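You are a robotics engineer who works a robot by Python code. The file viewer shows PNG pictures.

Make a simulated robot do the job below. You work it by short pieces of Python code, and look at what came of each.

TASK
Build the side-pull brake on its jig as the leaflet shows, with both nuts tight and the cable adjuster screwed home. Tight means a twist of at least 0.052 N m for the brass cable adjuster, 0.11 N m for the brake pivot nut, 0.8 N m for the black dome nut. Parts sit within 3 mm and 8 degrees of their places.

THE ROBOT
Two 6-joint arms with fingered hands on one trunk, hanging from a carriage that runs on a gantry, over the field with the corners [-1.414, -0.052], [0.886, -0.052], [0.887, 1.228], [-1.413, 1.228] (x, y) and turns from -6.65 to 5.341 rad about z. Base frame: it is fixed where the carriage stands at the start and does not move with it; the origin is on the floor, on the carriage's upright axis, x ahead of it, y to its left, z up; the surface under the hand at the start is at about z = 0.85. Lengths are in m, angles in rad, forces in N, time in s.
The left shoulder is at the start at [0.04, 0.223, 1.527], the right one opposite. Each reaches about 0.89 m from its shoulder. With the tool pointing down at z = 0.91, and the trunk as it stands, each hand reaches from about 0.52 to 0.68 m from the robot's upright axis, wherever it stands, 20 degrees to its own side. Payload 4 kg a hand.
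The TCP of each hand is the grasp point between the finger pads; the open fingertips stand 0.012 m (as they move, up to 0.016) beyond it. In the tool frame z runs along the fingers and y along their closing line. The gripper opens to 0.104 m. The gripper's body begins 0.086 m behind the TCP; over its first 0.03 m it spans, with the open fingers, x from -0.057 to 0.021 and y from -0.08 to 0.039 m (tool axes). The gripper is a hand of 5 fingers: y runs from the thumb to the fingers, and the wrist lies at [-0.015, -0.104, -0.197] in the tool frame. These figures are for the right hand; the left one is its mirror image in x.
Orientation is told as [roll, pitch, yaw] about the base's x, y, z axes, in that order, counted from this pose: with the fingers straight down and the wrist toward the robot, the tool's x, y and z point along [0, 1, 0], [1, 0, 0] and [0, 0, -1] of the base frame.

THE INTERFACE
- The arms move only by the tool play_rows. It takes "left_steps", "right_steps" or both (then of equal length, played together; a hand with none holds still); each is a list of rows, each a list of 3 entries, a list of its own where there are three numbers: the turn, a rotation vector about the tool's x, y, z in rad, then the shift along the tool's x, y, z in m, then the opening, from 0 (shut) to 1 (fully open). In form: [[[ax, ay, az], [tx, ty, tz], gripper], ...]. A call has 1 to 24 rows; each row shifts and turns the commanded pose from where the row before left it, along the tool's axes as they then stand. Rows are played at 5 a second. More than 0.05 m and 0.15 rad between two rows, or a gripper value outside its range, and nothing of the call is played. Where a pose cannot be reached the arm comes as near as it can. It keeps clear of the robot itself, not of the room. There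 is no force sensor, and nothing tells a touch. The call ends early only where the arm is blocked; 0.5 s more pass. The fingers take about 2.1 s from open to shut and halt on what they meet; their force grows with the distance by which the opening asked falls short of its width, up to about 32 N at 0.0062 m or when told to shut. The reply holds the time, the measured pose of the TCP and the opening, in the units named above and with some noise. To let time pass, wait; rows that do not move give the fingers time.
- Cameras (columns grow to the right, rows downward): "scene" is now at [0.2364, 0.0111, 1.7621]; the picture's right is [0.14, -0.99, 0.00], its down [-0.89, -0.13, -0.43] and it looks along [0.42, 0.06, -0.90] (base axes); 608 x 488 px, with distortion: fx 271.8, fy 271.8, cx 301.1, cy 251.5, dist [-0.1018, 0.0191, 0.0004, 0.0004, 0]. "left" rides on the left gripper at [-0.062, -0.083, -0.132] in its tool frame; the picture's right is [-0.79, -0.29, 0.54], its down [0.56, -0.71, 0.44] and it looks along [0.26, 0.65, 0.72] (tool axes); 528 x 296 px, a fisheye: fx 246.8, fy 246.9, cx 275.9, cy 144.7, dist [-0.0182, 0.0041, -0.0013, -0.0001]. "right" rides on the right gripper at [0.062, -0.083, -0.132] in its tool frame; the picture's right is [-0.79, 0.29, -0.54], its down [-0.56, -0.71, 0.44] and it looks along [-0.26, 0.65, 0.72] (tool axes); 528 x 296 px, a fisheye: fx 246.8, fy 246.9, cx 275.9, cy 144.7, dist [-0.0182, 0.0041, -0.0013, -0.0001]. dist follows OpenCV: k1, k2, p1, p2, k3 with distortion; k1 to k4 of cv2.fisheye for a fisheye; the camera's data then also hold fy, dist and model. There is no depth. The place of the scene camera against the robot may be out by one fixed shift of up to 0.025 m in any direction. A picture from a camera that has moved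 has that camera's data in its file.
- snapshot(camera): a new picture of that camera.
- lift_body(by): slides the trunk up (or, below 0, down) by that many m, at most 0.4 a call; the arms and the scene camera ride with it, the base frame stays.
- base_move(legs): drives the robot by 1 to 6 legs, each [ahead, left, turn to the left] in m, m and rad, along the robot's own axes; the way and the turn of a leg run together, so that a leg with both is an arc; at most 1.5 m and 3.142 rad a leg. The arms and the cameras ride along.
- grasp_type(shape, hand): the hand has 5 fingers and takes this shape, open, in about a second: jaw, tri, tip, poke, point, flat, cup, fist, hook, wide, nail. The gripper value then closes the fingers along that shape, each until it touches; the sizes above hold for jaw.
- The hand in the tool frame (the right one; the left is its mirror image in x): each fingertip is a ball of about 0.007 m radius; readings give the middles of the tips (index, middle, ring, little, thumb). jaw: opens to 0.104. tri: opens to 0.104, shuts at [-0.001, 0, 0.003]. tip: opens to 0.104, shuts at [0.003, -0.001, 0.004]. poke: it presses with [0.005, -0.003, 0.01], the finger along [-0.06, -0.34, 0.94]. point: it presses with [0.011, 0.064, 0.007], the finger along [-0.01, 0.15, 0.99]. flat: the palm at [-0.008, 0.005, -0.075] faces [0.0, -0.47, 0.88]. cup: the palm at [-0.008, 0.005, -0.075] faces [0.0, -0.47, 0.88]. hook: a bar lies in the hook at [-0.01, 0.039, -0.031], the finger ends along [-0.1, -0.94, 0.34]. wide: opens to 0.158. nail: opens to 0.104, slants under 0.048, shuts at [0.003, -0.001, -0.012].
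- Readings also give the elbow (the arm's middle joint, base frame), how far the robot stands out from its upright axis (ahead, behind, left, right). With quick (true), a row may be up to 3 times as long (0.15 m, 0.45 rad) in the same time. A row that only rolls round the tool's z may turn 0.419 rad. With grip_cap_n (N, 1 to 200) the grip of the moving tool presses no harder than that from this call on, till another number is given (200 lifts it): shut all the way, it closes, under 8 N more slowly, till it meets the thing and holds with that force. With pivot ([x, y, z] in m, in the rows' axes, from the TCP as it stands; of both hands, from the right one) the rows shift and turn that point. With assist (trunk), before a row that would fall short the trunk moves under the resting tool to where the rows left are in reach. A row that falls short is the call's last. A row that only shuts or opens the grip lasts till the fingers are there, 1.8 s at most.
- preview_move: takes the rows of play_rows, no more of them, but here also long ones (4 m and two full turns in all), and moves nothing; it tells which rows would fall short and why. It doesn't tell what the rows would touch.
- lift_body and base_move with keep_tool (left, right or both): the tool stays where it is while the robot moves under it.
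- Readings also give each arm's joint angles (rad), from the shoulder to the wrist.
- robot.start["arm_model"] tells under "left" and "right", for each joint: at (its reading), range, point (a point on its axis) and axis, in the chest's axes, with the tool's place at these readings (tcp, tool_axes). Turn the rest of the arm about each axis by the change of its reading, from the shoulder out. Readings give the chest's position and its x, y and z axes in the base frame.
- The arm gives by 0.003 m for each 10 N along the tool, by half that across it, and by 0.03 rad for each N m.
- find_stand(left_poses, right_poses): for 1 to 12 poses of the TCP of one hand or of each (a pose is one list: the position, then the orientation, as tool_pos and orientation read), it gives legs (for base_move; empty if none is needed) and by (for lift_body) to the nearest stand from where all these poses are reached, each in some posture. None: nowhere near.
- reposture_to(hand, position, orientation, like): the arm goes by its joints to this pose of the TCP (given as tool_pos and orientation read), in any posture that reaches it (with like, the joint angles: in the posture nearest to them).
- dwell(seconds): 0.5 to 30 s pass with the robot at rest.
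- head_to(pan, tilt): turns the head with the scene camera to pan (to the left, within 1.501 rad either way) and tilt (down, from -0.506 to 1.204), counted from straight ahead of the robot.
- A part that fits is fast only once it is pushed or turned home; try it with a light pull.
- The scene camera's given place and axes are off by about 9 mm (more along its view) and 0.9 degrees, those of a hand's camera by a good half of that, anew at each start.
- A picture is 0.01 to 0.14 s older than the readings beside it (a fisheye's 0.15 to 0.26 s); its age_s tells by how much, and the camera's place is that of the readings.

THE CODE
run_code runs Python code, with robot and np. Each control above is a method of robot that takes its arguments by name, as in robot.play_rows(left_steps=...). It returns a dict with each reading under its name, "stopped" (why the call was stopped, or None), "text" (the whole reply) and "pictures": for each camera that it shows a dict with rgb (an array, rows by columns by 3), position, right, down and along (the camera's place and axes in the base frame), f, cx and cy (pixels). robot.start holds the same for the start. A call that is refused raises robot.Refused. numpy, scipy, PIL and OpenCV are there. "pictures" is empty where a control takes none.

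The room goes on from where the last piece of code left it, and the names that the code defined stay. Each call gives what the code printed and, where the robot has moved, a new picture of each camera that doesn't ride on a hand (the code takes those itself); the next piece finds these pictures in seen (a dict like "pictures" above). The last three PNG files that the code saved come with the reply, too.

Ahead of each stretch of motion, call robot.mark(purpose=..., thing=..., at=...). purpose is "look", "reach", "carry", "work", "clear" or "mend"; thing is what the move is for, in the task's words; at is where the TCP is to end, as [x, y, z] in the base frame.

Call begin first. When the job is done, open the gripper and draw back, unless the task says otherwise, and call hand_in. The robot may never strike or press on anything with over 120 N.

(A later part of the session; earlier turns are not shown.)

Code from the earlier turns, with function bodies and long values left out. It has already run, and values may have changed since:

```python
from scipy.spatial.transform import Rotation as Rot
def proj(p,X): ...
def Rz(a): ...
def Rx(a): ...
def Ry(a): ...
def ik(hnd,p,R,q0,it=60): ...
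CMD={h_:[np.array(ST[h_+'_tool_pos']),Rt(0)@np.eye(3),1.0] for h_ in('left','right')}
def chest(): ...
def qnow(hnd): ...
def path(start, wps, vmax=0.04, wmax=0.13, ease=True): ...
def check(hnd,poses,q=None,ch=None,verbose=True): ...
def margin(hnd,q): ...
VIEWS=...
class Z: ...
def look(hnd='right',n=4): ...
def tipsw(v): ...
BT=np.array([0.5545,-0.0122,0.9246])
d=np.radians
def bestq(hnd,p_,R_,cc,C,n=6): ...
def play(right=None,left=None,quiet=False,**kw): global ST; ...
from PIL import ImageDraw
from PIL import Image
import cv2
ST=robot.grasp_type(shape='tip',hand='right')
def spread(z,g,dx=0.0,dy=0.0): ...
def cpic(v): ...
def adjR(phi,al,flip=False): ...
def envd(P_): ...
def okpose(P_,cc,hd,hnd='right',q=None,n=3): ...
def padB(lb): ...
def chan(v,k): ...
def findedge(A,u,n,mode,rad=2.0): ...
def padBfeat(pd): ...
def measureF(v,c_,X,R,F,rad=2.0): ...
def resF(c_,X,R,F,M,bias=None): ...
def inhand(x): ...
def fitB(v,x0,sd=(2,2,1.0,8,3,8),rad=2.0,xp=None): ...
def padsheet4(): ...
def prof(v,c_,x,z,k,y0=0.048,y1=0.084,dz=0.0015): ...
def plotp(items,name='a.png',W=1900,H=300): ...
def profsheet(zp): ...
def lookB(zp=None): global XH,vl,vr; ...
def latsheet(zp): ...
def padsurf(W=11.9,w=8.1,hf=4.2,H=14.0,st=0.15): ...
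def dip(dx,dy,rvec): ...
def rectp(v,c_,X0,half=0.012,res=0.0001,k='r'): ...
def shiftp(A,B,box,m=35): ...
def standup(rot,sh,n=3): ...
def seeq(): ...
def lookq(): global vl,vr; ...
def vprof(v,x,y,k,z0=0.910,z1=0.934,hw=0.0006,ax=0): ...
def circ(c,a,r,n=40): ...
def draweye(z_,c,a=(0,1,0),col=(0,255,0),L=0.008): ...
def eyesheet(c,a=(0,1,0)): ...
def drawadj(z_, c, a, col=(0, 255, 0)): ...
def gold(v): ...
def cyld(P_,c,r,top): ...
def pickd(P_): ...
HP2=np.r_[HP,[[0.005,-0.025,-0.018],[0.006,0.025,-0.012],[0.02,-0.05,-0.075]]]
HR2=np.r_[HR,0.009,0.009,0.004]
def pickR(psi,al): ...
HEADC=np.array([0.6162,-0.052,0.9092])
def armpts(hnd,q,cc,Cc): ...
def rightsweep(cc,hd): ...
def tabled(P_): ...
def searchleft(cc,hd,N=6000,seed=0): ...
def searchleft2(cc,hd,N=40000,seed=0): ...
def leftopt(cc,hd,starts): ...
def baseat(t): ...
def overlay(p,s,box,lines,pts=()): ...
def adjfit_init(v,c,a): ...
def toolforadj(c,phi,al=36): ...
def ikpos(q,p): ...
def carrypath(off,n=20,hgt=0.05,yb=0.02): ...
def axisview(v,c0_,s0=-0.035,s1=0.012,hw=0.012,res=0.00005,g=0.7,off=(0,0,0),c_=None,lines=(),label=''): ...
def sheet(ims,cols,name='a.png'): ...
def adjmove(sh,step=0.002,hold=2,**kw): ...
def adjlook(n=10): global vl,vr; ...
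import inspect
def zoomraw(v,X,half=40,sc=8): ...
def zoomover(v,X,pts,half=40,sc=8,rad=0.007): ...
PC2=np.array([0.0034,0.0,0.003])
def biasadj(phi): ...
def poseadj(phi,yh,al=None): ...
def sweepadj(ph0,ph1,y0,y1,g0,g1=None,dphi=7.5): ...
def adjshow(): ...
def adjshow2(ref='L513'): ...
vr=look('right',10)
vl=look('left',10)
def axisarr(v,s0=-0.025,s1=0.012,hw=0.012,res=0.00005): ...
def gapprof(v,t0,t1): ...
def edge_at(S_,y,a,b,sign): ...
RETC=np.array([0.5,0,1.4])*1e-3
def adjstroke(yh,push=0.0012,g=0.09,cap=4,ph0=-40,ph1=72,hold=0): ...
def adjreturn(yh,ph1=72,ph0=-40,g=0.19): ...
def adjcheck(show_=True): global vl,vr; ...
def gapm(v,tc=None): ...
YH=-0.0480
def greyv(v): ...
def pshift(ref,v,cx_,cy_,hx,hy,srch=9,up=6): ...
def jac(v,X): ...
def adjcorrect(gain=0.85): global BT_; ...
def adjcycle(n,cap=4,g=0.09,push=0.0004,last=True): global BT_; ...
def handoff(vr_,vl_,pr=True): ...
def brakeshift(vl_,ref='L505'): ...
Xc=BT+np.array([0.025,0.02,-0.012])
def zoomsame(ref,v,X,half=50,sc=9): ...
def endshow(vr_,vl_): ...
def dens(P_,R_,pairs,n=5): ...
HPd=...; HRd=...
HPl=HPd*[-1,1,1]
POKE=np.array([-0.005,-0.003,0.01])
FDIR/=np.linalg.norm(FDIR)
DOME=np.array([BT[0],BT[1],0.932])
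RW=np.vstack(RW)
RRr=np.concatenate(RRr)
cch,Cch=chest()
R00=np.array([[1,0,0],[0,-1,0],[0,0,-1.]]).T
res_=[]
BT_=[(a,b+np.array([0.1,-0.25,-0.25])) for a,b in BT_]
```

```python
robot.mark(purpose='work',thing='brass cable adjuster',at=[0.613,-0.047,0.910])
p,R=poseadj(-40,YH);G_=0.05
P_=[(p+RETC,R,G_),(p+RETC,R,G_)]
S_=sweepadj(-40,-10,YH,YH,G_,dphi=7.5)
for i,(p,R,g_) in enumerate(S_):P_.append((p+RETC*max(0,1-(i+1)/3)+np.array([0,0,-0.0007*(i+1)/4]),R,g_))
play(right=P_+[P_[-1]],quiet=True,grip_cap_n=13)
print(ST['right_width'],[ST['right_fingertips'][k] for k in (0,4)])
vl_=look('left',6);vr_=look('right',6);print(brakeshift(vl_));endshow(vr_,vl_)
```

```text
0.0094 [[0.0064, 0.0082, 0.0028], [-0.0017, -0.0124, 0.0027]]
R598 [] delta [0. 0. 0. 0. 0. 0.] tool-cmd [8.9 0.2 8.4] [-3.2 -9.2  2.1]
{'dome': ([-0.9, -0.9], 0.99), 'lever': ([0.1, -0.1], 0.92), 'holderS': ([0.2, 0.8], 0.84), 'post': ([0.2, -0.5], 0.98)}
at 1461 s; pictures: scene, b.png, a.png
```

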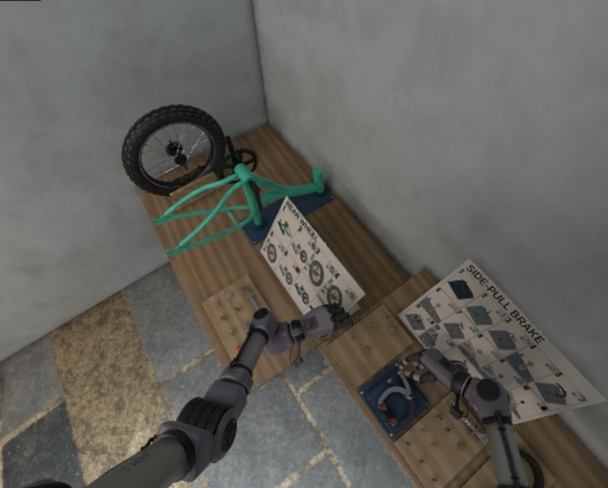

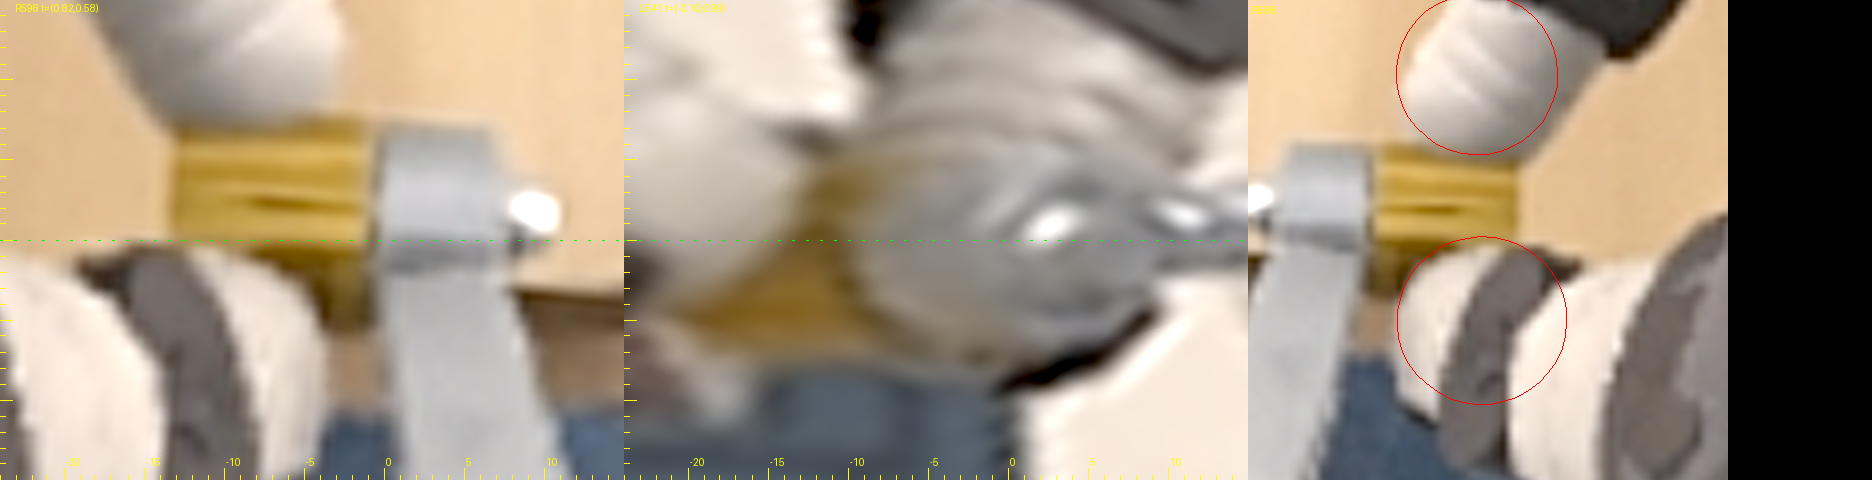

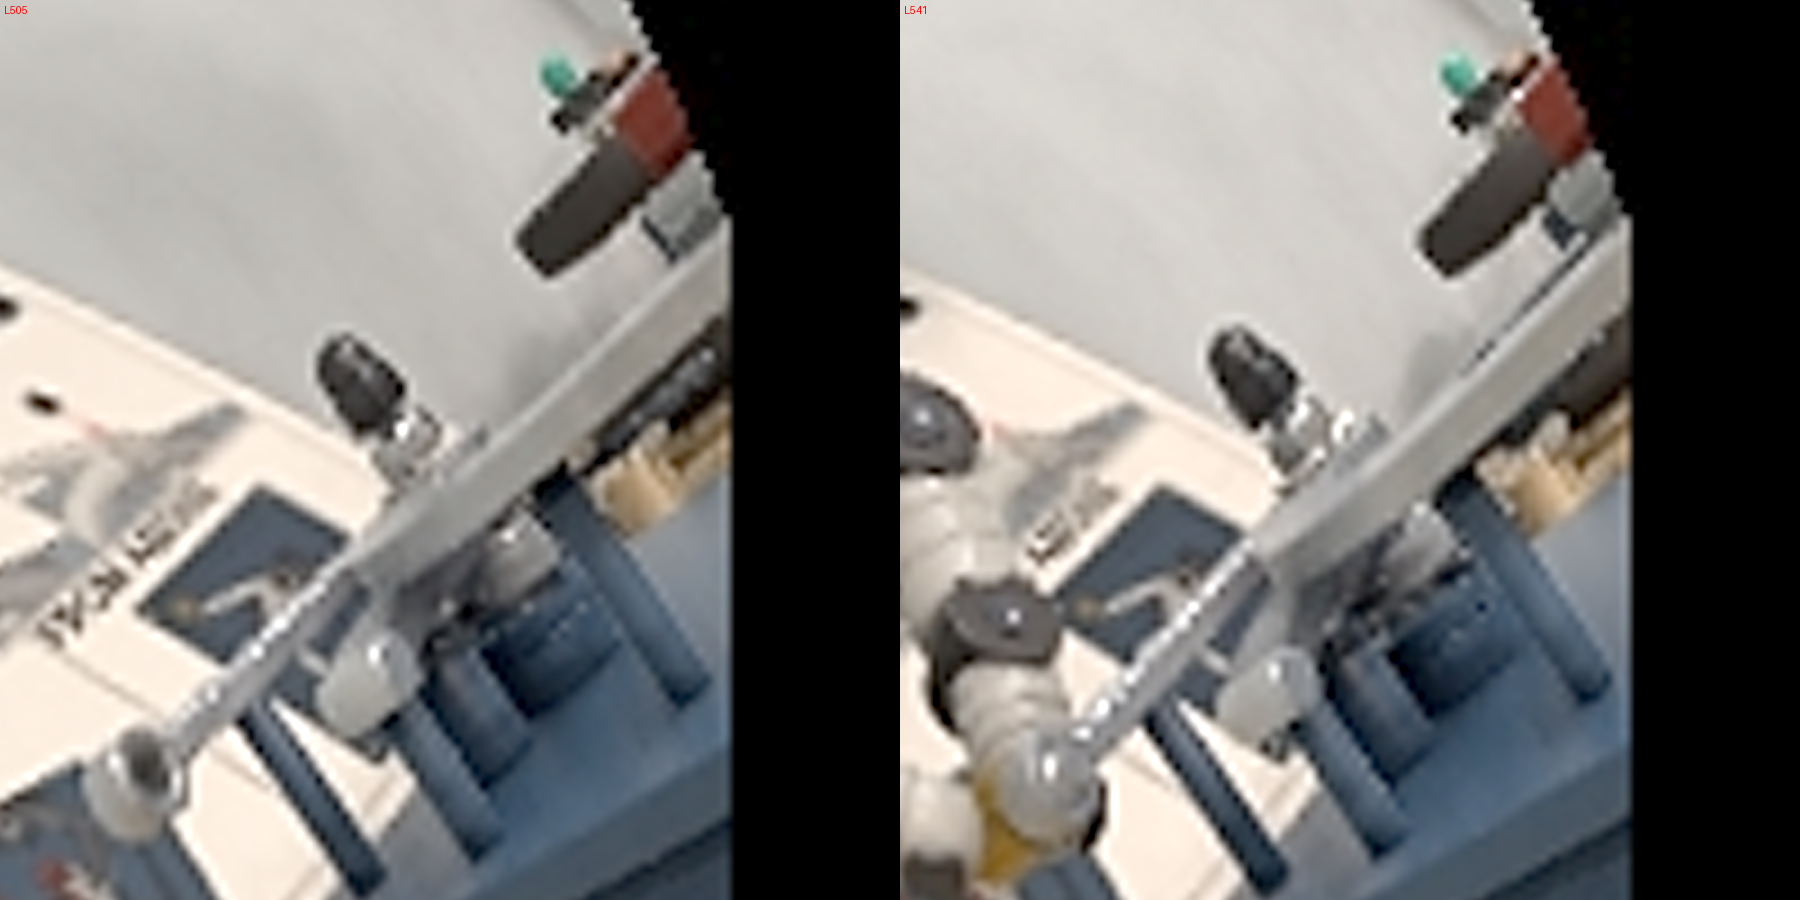

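```python
p,R,g=CMD['right']
play(right=[(p,R,0.10),(p,R,0.14)],quiet=True)
adjreturn(YH,ph1=-10,g=0.21);adjcheck(False);handoff(vr,vl);print(brakeshift(vl))
def flutes(vs):
    ims=[]
    for v in vs:
        g_=gapm(v);im,S_,T_=axisarr(v,s0=g_['hr']*1e-3-0.003,s1=g_['hr']*1e-3+0.0265,hw=0.012)
        i0=int(round((12-g_['tc']-8)/0.05));im=im[i0:i0+320]
        I_=Image.fromarray((255*(np.clip(im,0,255)/np.percentile(im,99))**0.9).clip(0,255).astype(np.uint8));ImageDraw.Draw(I_).text((2,2),v,fill=(255,0,0));ims.append(I_)
    sheet(ims,3)
flutes(['R590','R591','R592','R593','R594','R597',vr])
```

```text
R599 [] delta [0. 0. 0. 0. 0. 0.] tool-cmd [7.4 2.  7.4] [-2.  -5.7  2.9]
R599 {'tc': 3.28, 'hr': -11.48, 'hf': 1.26, 'ef': 8.89, 'gap_r': -0.03, 'gap_f': -0.37}
R599 L542 [-0.2 -2.3] [ 2.  -2.2] [5.5 3.2] [6.8 1.3] 0.9 0.93 0.9 off [0.4 3.9 1.7] res [-0.3 -0.1  0.1 -0.1]
{'dome': ([0.3, 0.4], 0.6), 'lever': ([-4.0, 4.0], 0.71), 'holderS': ([-0.6, 0.5], 0.89), 'post': ([0.0, 0.1], 0.99)}
at 1464 s; pictures: scene, a.png
```

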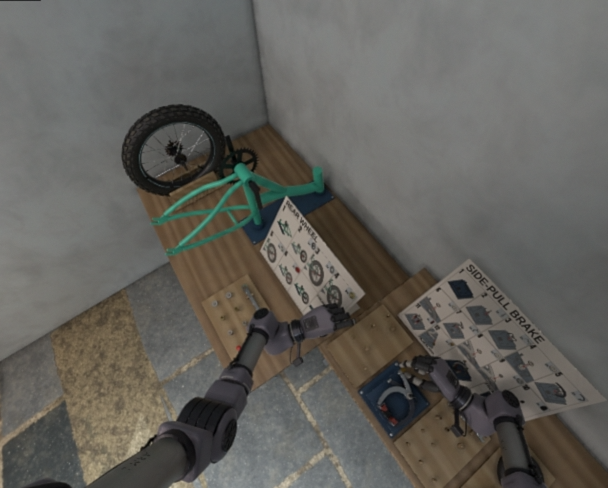

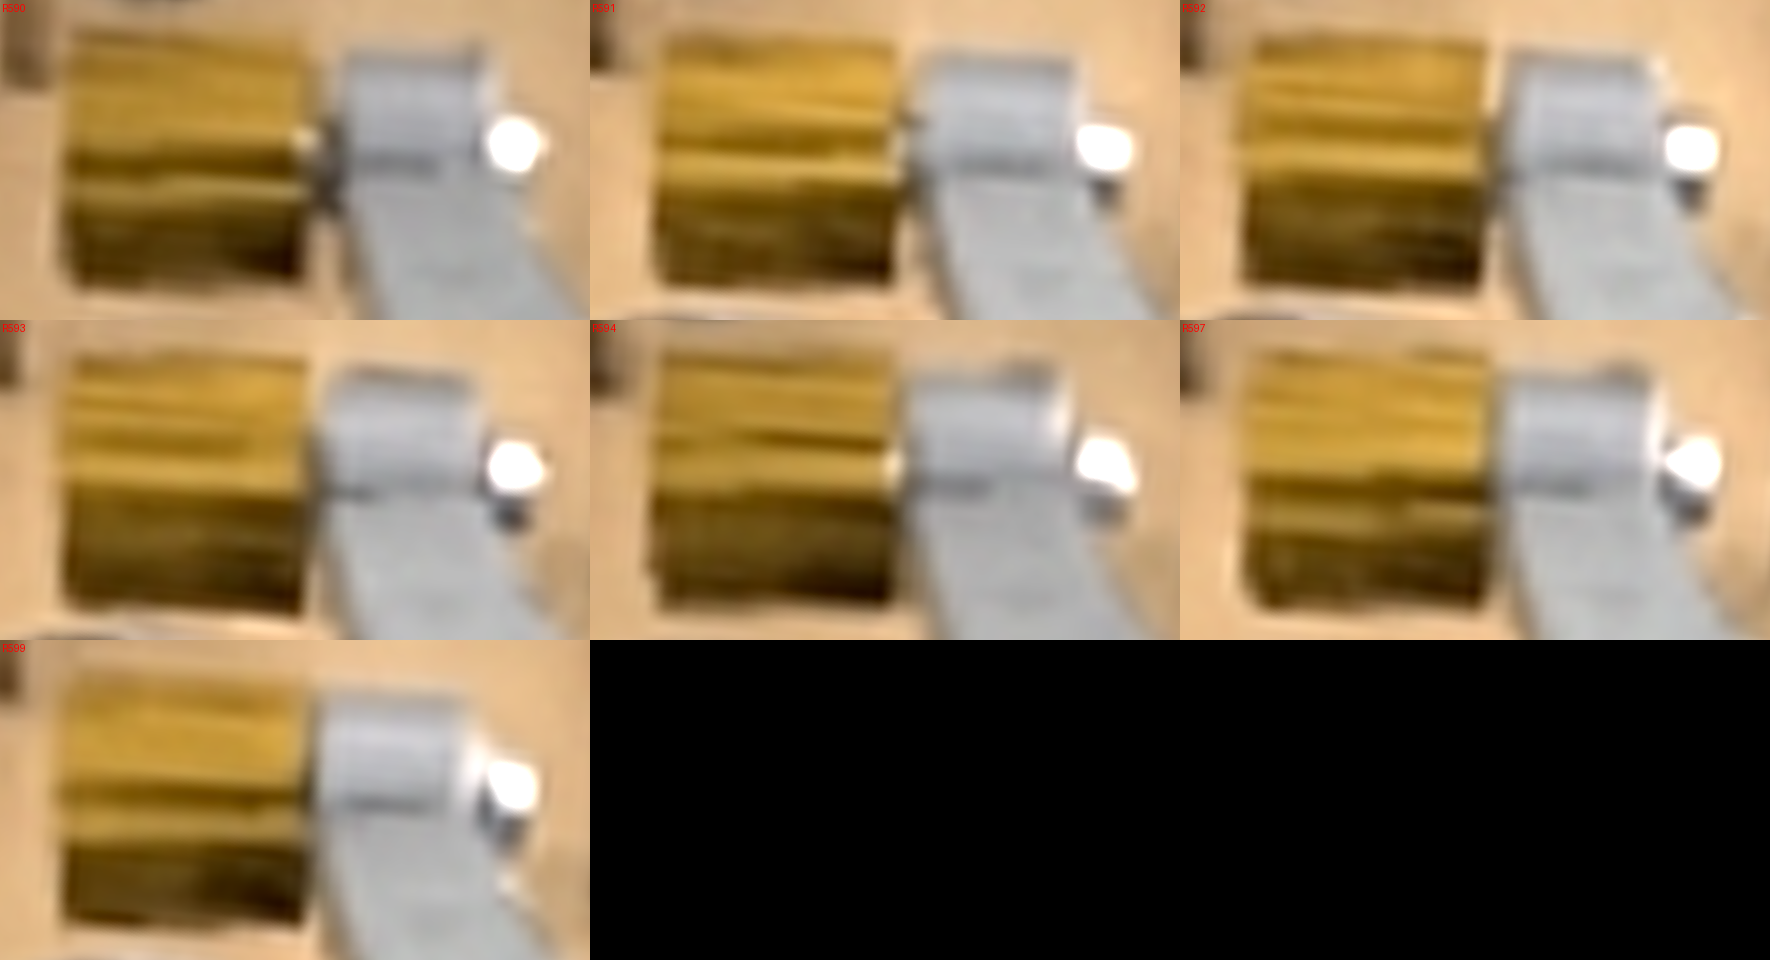

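```python
e=adjcorrect(1.0)
p,R=poseadj(-40,YH);G_=0.06
P_=[(p+RETC,R,0.19),(p+RETC,R,G_),(p+RETC,R,G_)]
S_=sweepadj(-40,-16,YH,YH,G_,dphi=8)
for i,(p,R,g_) in enumerate(S_):P_.append((p+RETC*max(0,1-(i+1)/3)+np.array([0,0,-0.0005*(i+1)/3]),R,g_))
play(right=P_+[P_[-1]],quiet=True,grip_cap_n=18)
print(ST['right_width'],[ST['right_fingertips'][k] for k in (0,4)])
vl_=look('left',6);vr_=look('right',6);print(brakeshift(vl_));endshow(vr_,vl_)
```

```text
R599 L542 [-0.2 -2.3] [ 2.  -2.2] [5.5 3.2] [6.8 1.3] 0.9 0.93 0.9 off [0.4 3.9 1.7] res [-0.3 -0.1  0.1 -0.1]
0.0086 [[0.006, 0.0079, 0.0032], [-0.0014, -0.0118, 0.0034]]
R600 [] delta [0. 0. 0. 0. 0. 0.] tool-cmd [8.  1.  8.3] [ -0.8 -10.8  -2.9]
{'dome': ([-1.2, -0.8], 0.98), 'lever': ([-0.1, -0.2], 0.9), 'holderS': ([-0.3, 1.1], 0.75), 'post': ([0.0, -0.2], 0.99)}
at 1466 s; pictures: scene, b.png, a.png
```

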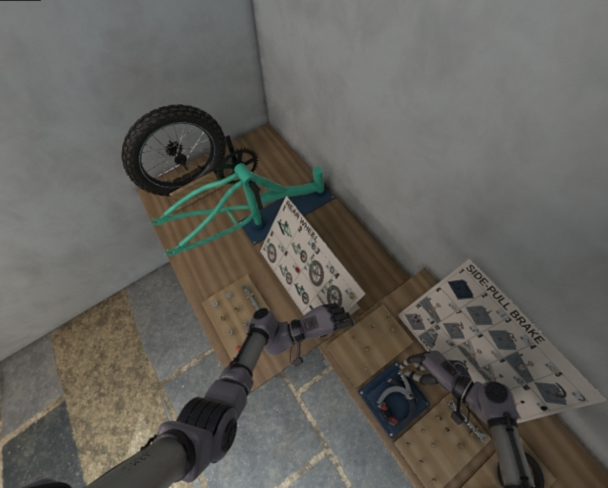

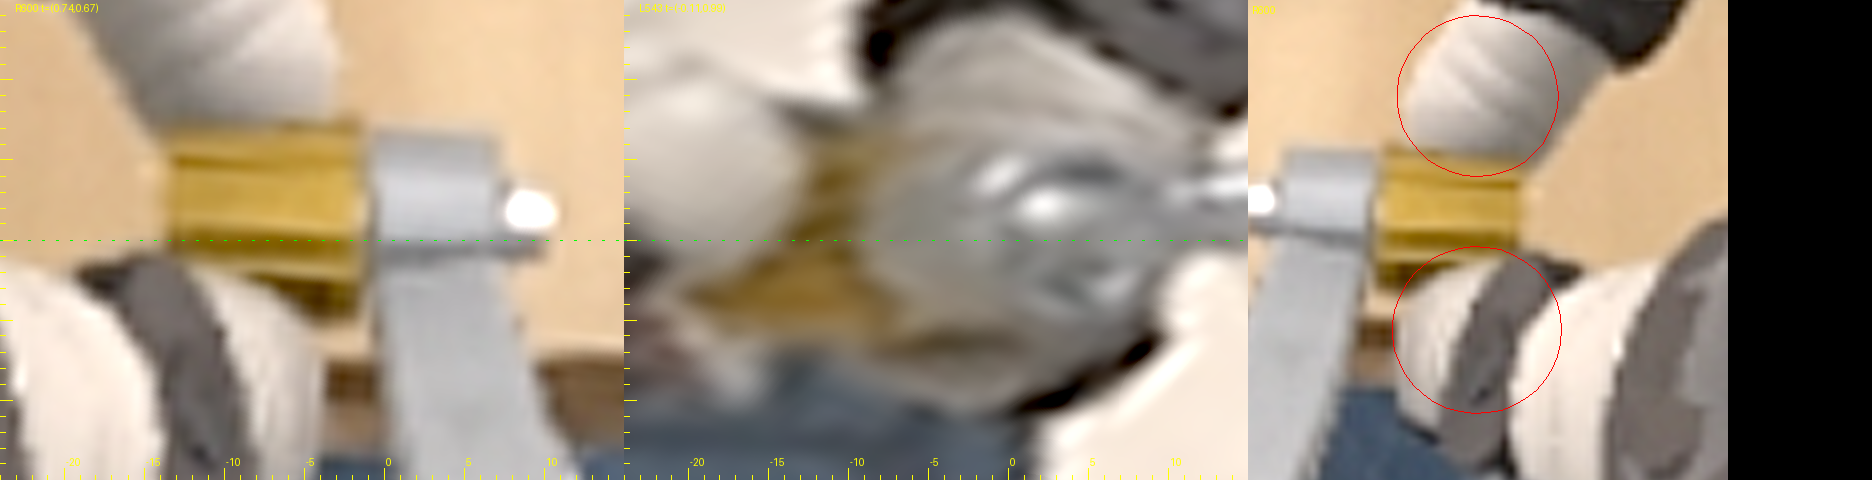

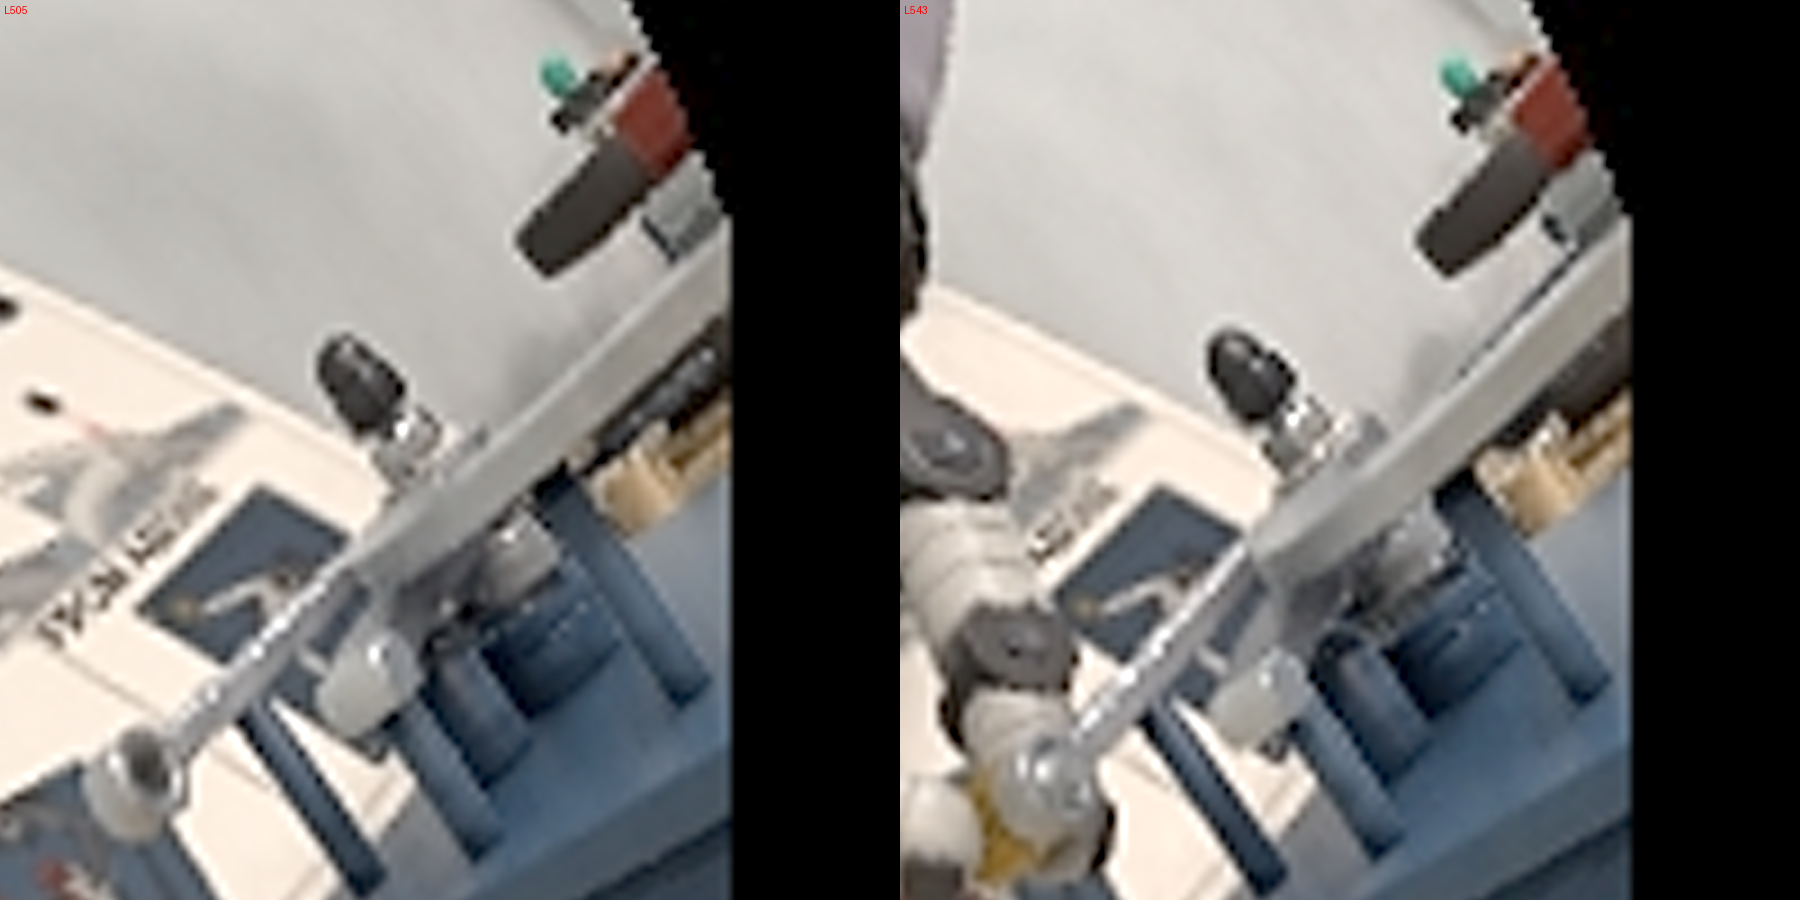

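```python
S_=sweepadj(-16,-2,YH,YH,G_,dphi=7)
P_=[(p+np.array([0,0,-0.0007]),R,g_) for p,R,g_ in S_]
play(right=P_+[P_[-1]],quiet=True,grip_cap_n=18)
print(ST['right_width'],[ST['right_fingertips'][k] for k in (0,4)])
vl2_=look('left',6);vr2_=look('right',6);print(brakeshift(vl2_))
sheet([zoomover(v,np.array(HEADC)+[0,0.008,0],tipsw(v)[[0,4]],22,14) for v in ('R599',vr_,vr2_)],3,'b.png')
sheet([zoomsame('L505',vl_,Xc),zoomsame('L505',vl2_,Xc)],2)
```

```text
0.0087 [[0.0061, 0.0091, 0.0034], [-0.0011, -0.0125, 0.0028]]
R601 [] delta [0. 0. 0. 0. 0. 0.] tool-cmd [8.4 1.2 6.1] [ 1.2 -8.3 -0.7]
{'dome': ([-0.9, -1.3], 0.98), 'lever': ([0.2, -0.4], 0.9), 'holderS': ([0.2, 0.9], 0.78), 'post': ([0.9, -0.2], 0.99)}
at 1467 s; pictures: scene, b.png, a.png
```

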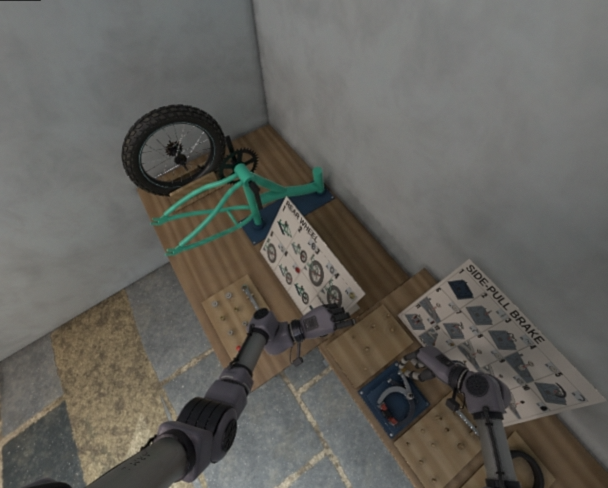

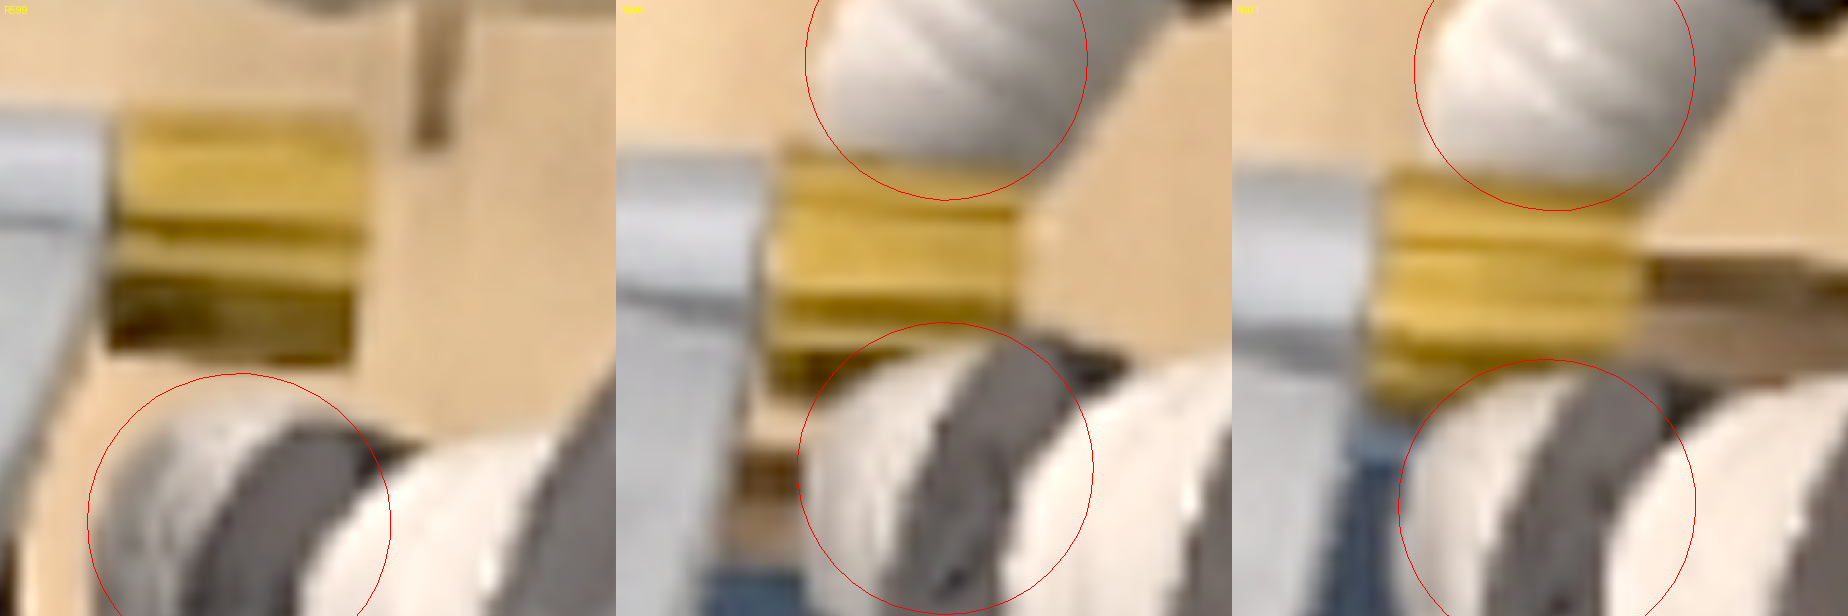

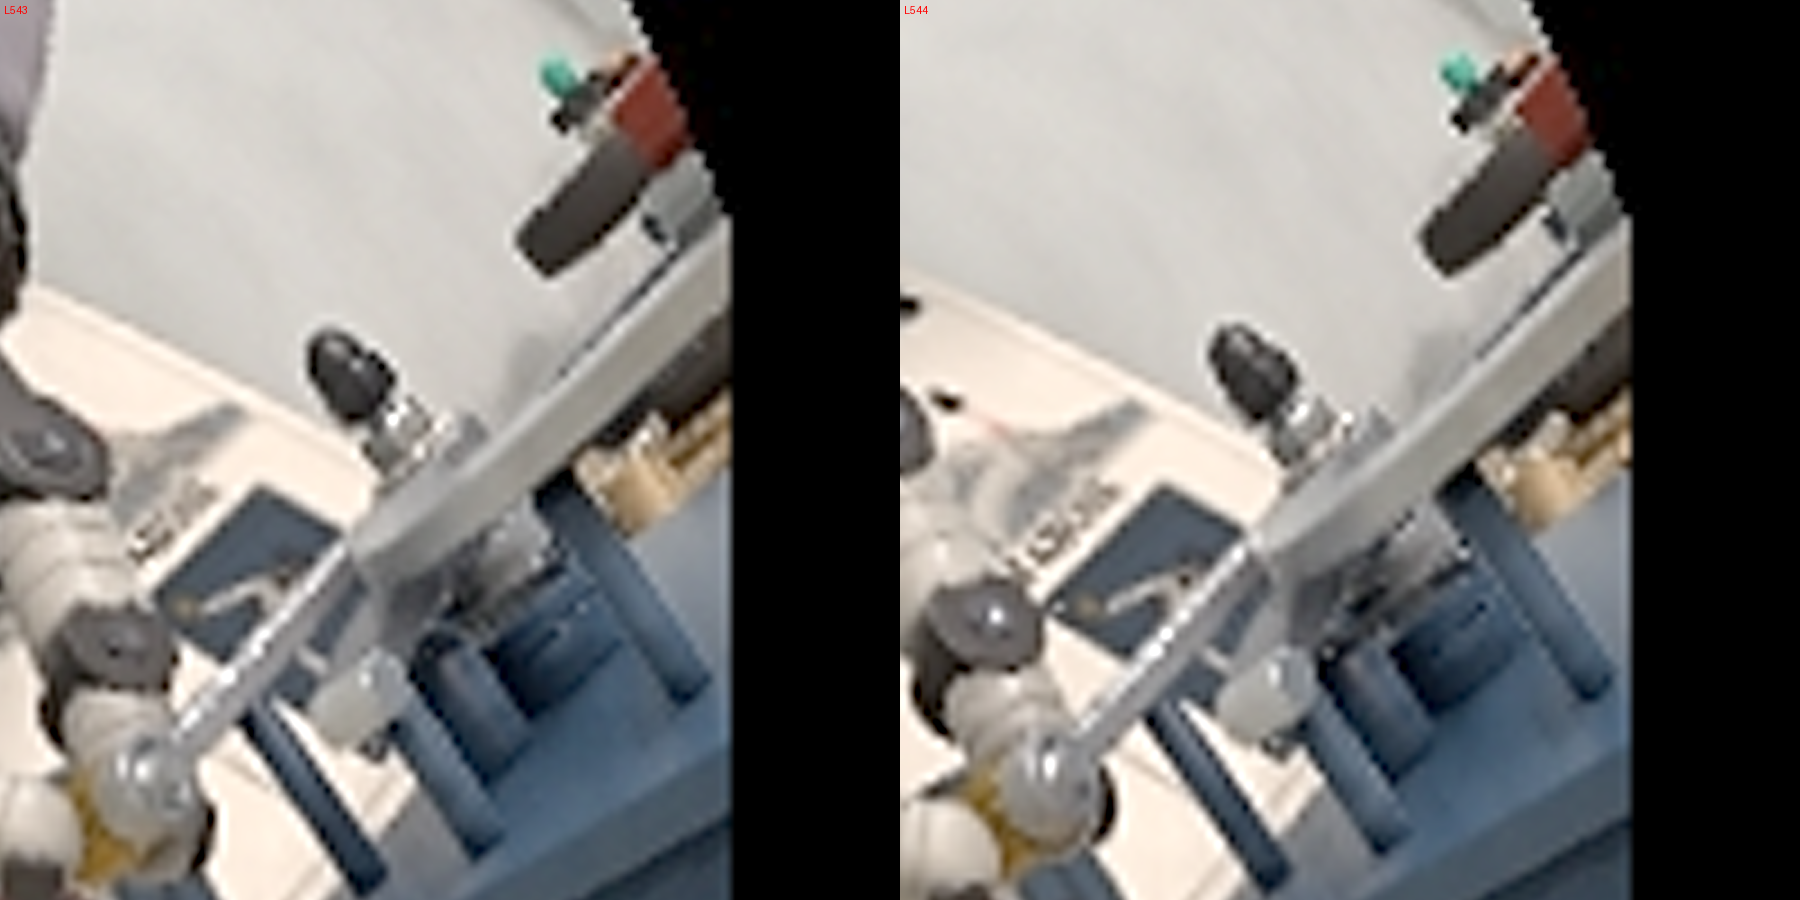

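```python
p,R,g=CMD['right']
pu=p+np.array([0.0,-0.004,0.045])
robot.mark(purpose='clear',thing='brass cable adjuster',at=(pu+np.array([0.006,0.001,0.005])).round(3).tolist())
P_=[(p,R,0.11),(p,R,0.24),(p+np.array([0,-0.002,0.008]),R,0.27),(p+np.array([0,-0.004,0.022]),R,0.30),(pu,R,0.33)]
for q_,R_,g_ in P_:print(round(float((envd(q_+HPd@R_.T)-HRd)[np.linalg.norm(HPd,axis=1)>0.03].min()),3),end=' ')
play(right=P_+[P_[-1]]*2,quiet=True,grip_cap_n=10)
vl=look('left',10);vr=look('right',10);print(brakeshift(vl))
sheet([zoomsame('L505','L505',Xc),zoomsame('L505',vl,Xc)],2)
Image.fromarray(np.array(VIEWS[vr][1]['rgb']).clip(0,255).astype(np.uint8)).resize((1584,888),Image.BICUBIC).save('b.png')
```

```text
0.016 0.016 0.023 0.033 0.045 R602 [] delta [0. 0. 0. 0. 0. 0.] tool-cmd [7.2 2.1 5.2] [ 0.7 -6.1  1.4]
{'dome': ([0.1, -0.1], 0.99), 'lever': ([-0.1, 0.1], 0.89), 'holderS': ([-0.6, 0.3], 0.84), 'post': ([0.0, 0.0], 1.0)}
at 1470 s; pictures: scene, a.png, b.png
```

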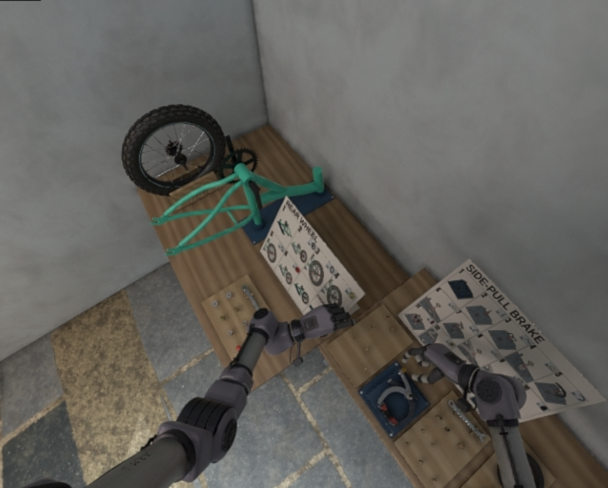

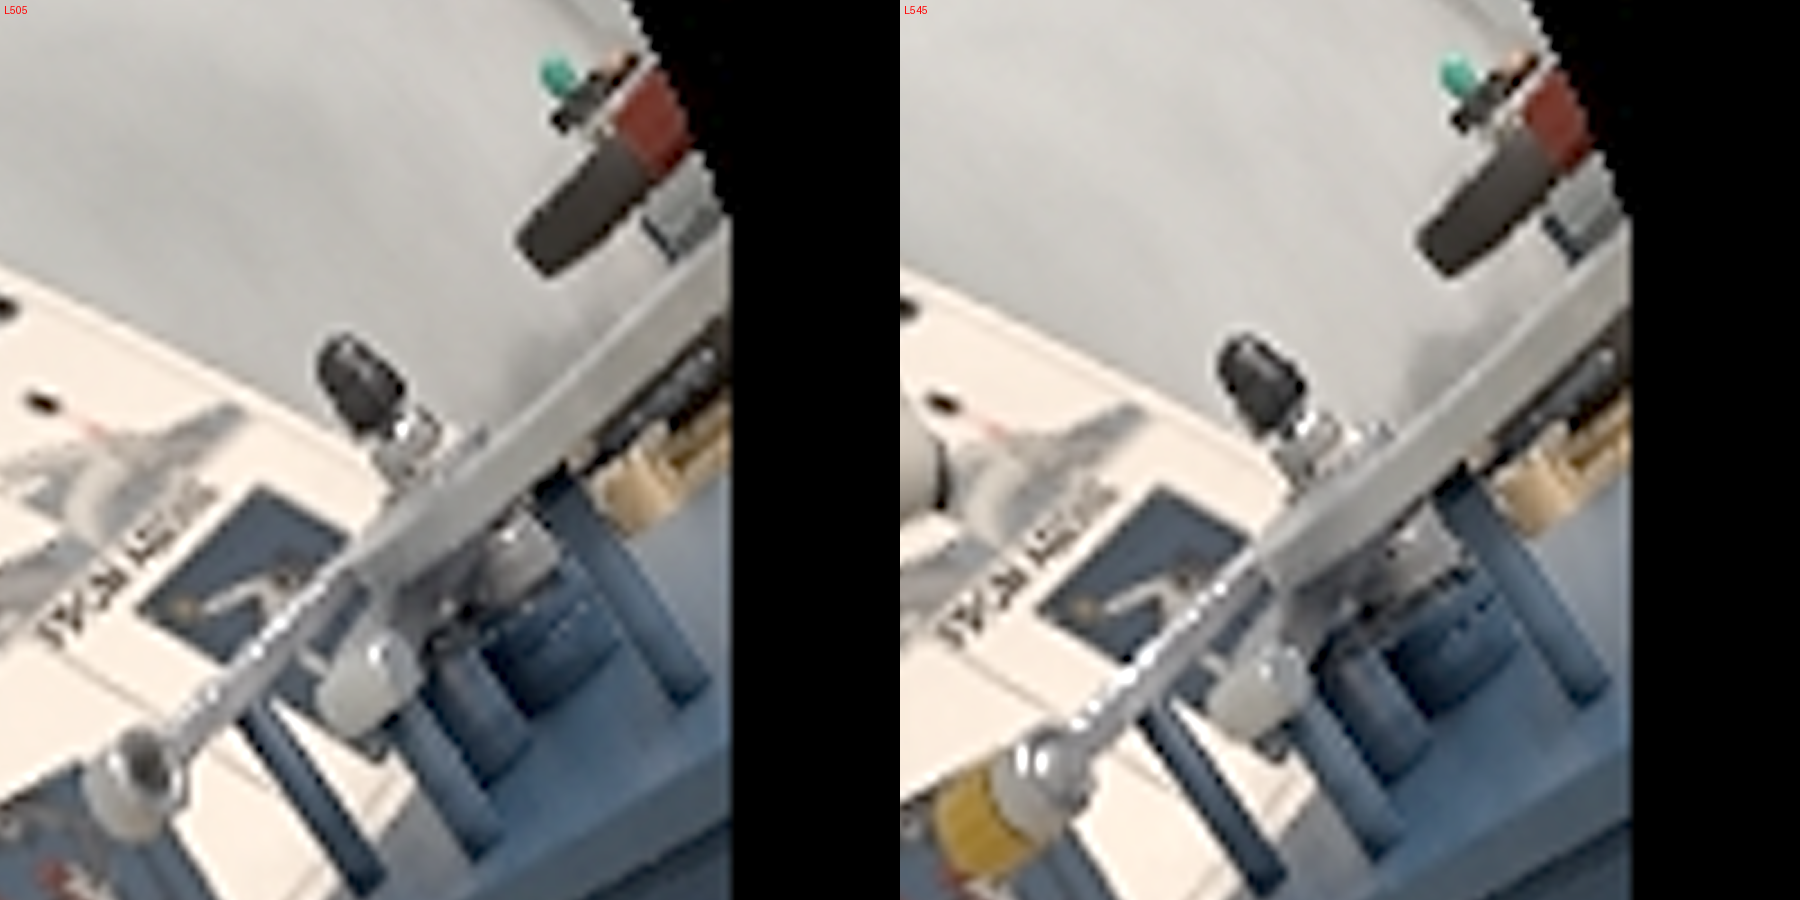

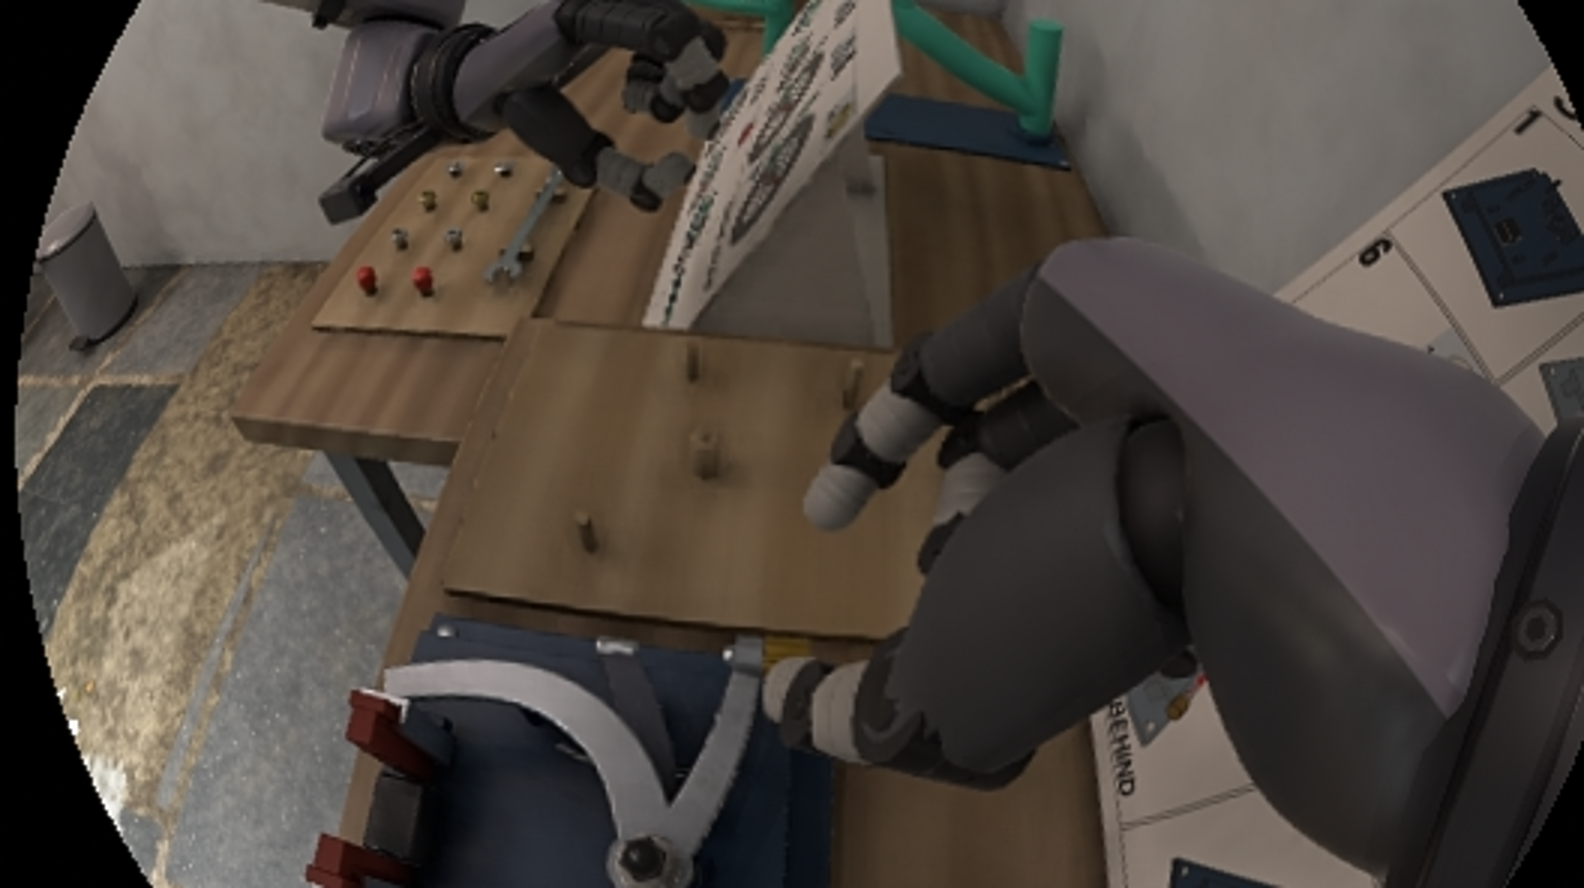

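```python
CAMT=np.array([0.062,-0.083,-0.132])
for phi,al in [(-2,27),(15,27),(25,27),(25,15),(35,15),(30,5)]:
    R=adjR(phi,al);off=R@CAMT;print(phi,al,off.round(3),(R@np.array([-0.26,0.65,0.72])).round(2))
print(CMD['right'][0])
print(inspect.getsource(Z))
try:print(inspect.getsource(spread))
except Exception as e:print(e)
```

```text
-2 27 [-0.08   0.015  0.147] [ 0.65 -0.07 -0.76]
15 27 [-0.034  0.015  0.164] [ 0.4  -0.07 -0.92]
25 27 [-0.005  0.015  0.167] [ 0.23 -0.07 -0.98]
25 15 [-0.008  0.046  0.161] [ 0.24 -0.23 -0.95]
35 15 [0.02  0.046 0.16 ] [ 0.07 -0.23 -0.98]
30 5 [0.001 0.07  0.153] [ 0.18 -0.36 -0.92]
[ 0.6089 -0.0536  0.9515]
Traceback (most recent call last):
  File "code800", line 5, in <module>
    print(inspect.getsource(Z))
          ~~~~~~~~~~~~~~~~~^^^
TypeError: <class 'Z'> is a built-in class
at 1470 s; pictures: none, as the robot has not moved
```

```python
Rv=adjR(25,20);pv_=np.array([0.553,-0.005,0.975])
robot.mark(purpose='clear',thing='brake',at=[0.56,-0.003,0.98])
wps=[(np.array([0.595,-0.042,0.972]),adjR(8,25),0.4),(pv_,Rv,0.5),(None,None,None),(None,None,None)]
P_=path(CMD['right'],wps,0.022,0.13);print(check('right',P_));print([round(float((envd(q_+HPd@R_.T)-HRd).min()),3) for q_,R_,g_ in P_])
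play(right=P_,quiet=True)
vr=look('right',12)
Image.fromarray(np.array(VIEWS[vr][1]['rgb']).clip(0,255).astype(np.uint8)).resize((1584,888),Image.BICUBIC).save('b.png')
def topv(v,X,z,half=0.07,res=0.00015,g=0.6):
    xs=np.arange(-half,half,res);xx,yy=np.meshgrid(X[0]-xs,X[1]+xs);P_=np.dstack([xx,yy,np.full_like(xx,z)])
    u_=np.array(proj(cpic(v),P_.reshape(-1,3))).reshape(xx.shape+(2,)).astype(np.float32);im=cv2.remap(np.array(VIEWS[v][1]['rgb'],np.float32),u_[...,0],u_[...,1],cv2.INTER_CUBIC)
    I_=Image.fromarray((255*(np.clip(im,0,255)/np.percentile(im,99.5))**g).clip(0,255).astype(np.uint8));ImageDraw.Draw(I_).text((3,3),v,fill=(255,255,0));return I_
topv(vr,(0.56,0.025),0.912,0.07,0.00011).save('a.png')
```

```text
check right n 7 err 0.0000 margin 0.38 jump 0.15 q [-0.47  0.26  2.13  0.48 -1.49 -0.2 ]
(np.float64(1.5704746285859444e-08), np.float64(0.38211308870245553), np.float64(0.15050464426499233), array([-0.4658,  0.2642,  2.1312,  0.485 , -1.4923, -0.195 ]))
[0.033, 0.038, 0.025, 0.021, 0.022, 0.022, 0.022]
Traceback (most recent call last):
  File "code29", line 24, in look
    NV[hnd]+=1;v=hnd[0].upper()+str(NV[hnd]);view(v,hnd,n);loc(v);return v
                                                           ~~~^^^
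  File "code194", line 12, in loc
    pp,RR=toolpose(v)
          ~~~~~~~~^^^
  File "code28", line 19, in toolpose
    cam,p=VIEWS[v];return toolfromcam(corr(p,cam,DELTA.get(v),np.zeros(6)),cam)
                          ~~~~~~~~~~~^^^^^^^^^^^^^^^^^^^^^^^^^^^^^^^^^^^^^^^^^^
  File "code27", line 3, in toolfromcam
    t,Rc=CAMT[hnd];R=Rof(p)@Rc.T;return p['position']-R@t,R
         ~~~~^^^^^
IndexError: only integers, slices (`:`), ellipsis (`...`), numpy.newaxis (`None`) and integer or boolean arrays are valid indices
at 1471 s; pictures: scene
```

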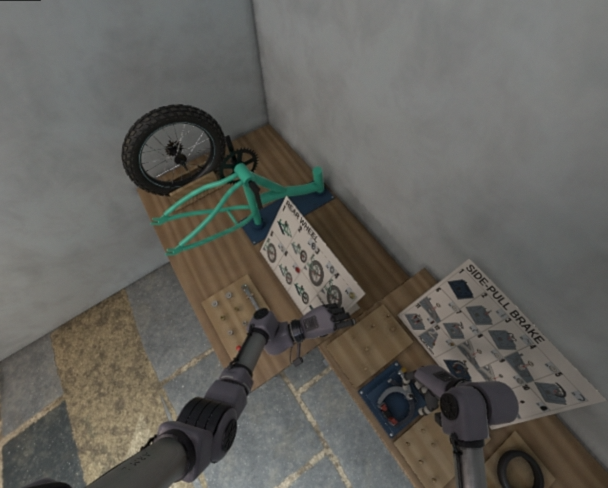

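```python
import linecache
L_=linecache.getlines('code14');print(''.join(L_[3:5]));exec(''.join(L_[3:5]))
vr=look('right',12)
Image.fromarray(np.array(VIEWS[vr][1]['rgb']).clip(0,255).astype(np.uint8)).resize((1584,888),Image.BICUBIC).save('b.png')
def topv(v,X,z,half=0.07,res=0.00015,g=0.6):
    xs=np.arange(-half,half,res);xx,yy=np.meshgrid(X[0]-xs,X[1]+xs);P_=np.dstack([xx,yy,np.full_like(xx,z)])
    u_=np.array(proj(cpic(v),P_.reshape(-1,3))).reshape(xx.shape+(2,)).astype(np.float32);im=cv2.remap(np.array(VIEWS[v][1]['rgb'],np.float32),u_[...,0],u_[...,1],cv2.INTER_CUBIC)
    I_=Image.fromarray((255*(np.clip(im,0,255)/np.percentile(im,99.5))**g).clip(0,255).astype(np.uint8));ImageDraw.Draw(I_).text((3,3),v,fill=(255,255,0));return I_
topv(vr,(0.56,0.025),0.912,0.07,0.00011).save('a.png')
```

```text
CAMT={'right':(np.array([0.0608,-0.0825,-0.1326]),orth(np.array([[-0.7881,0.2895,-0.5435],[-0.5594,-0.7050,0.4360],[-0.2572,0.6475,0.7174]]).T)),
      'left':(np.array([-0.0608,-0.0825,-0.1326]),orth(np.array([[-0.7881,-0.2895,0.5435],[0.5594,-0.7050,0.4360],[0.2572,0.6475,0.7174]]).T))}

R604 ['scr_fl'] delta [-0.2 -0.2 -0.1  0.1 -0.1  0. ] tool-cmd [6.2 1.6 6.1] [ -6.2 -11.    0. ]
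at 1471 s; pictures: b.png, a.png
```

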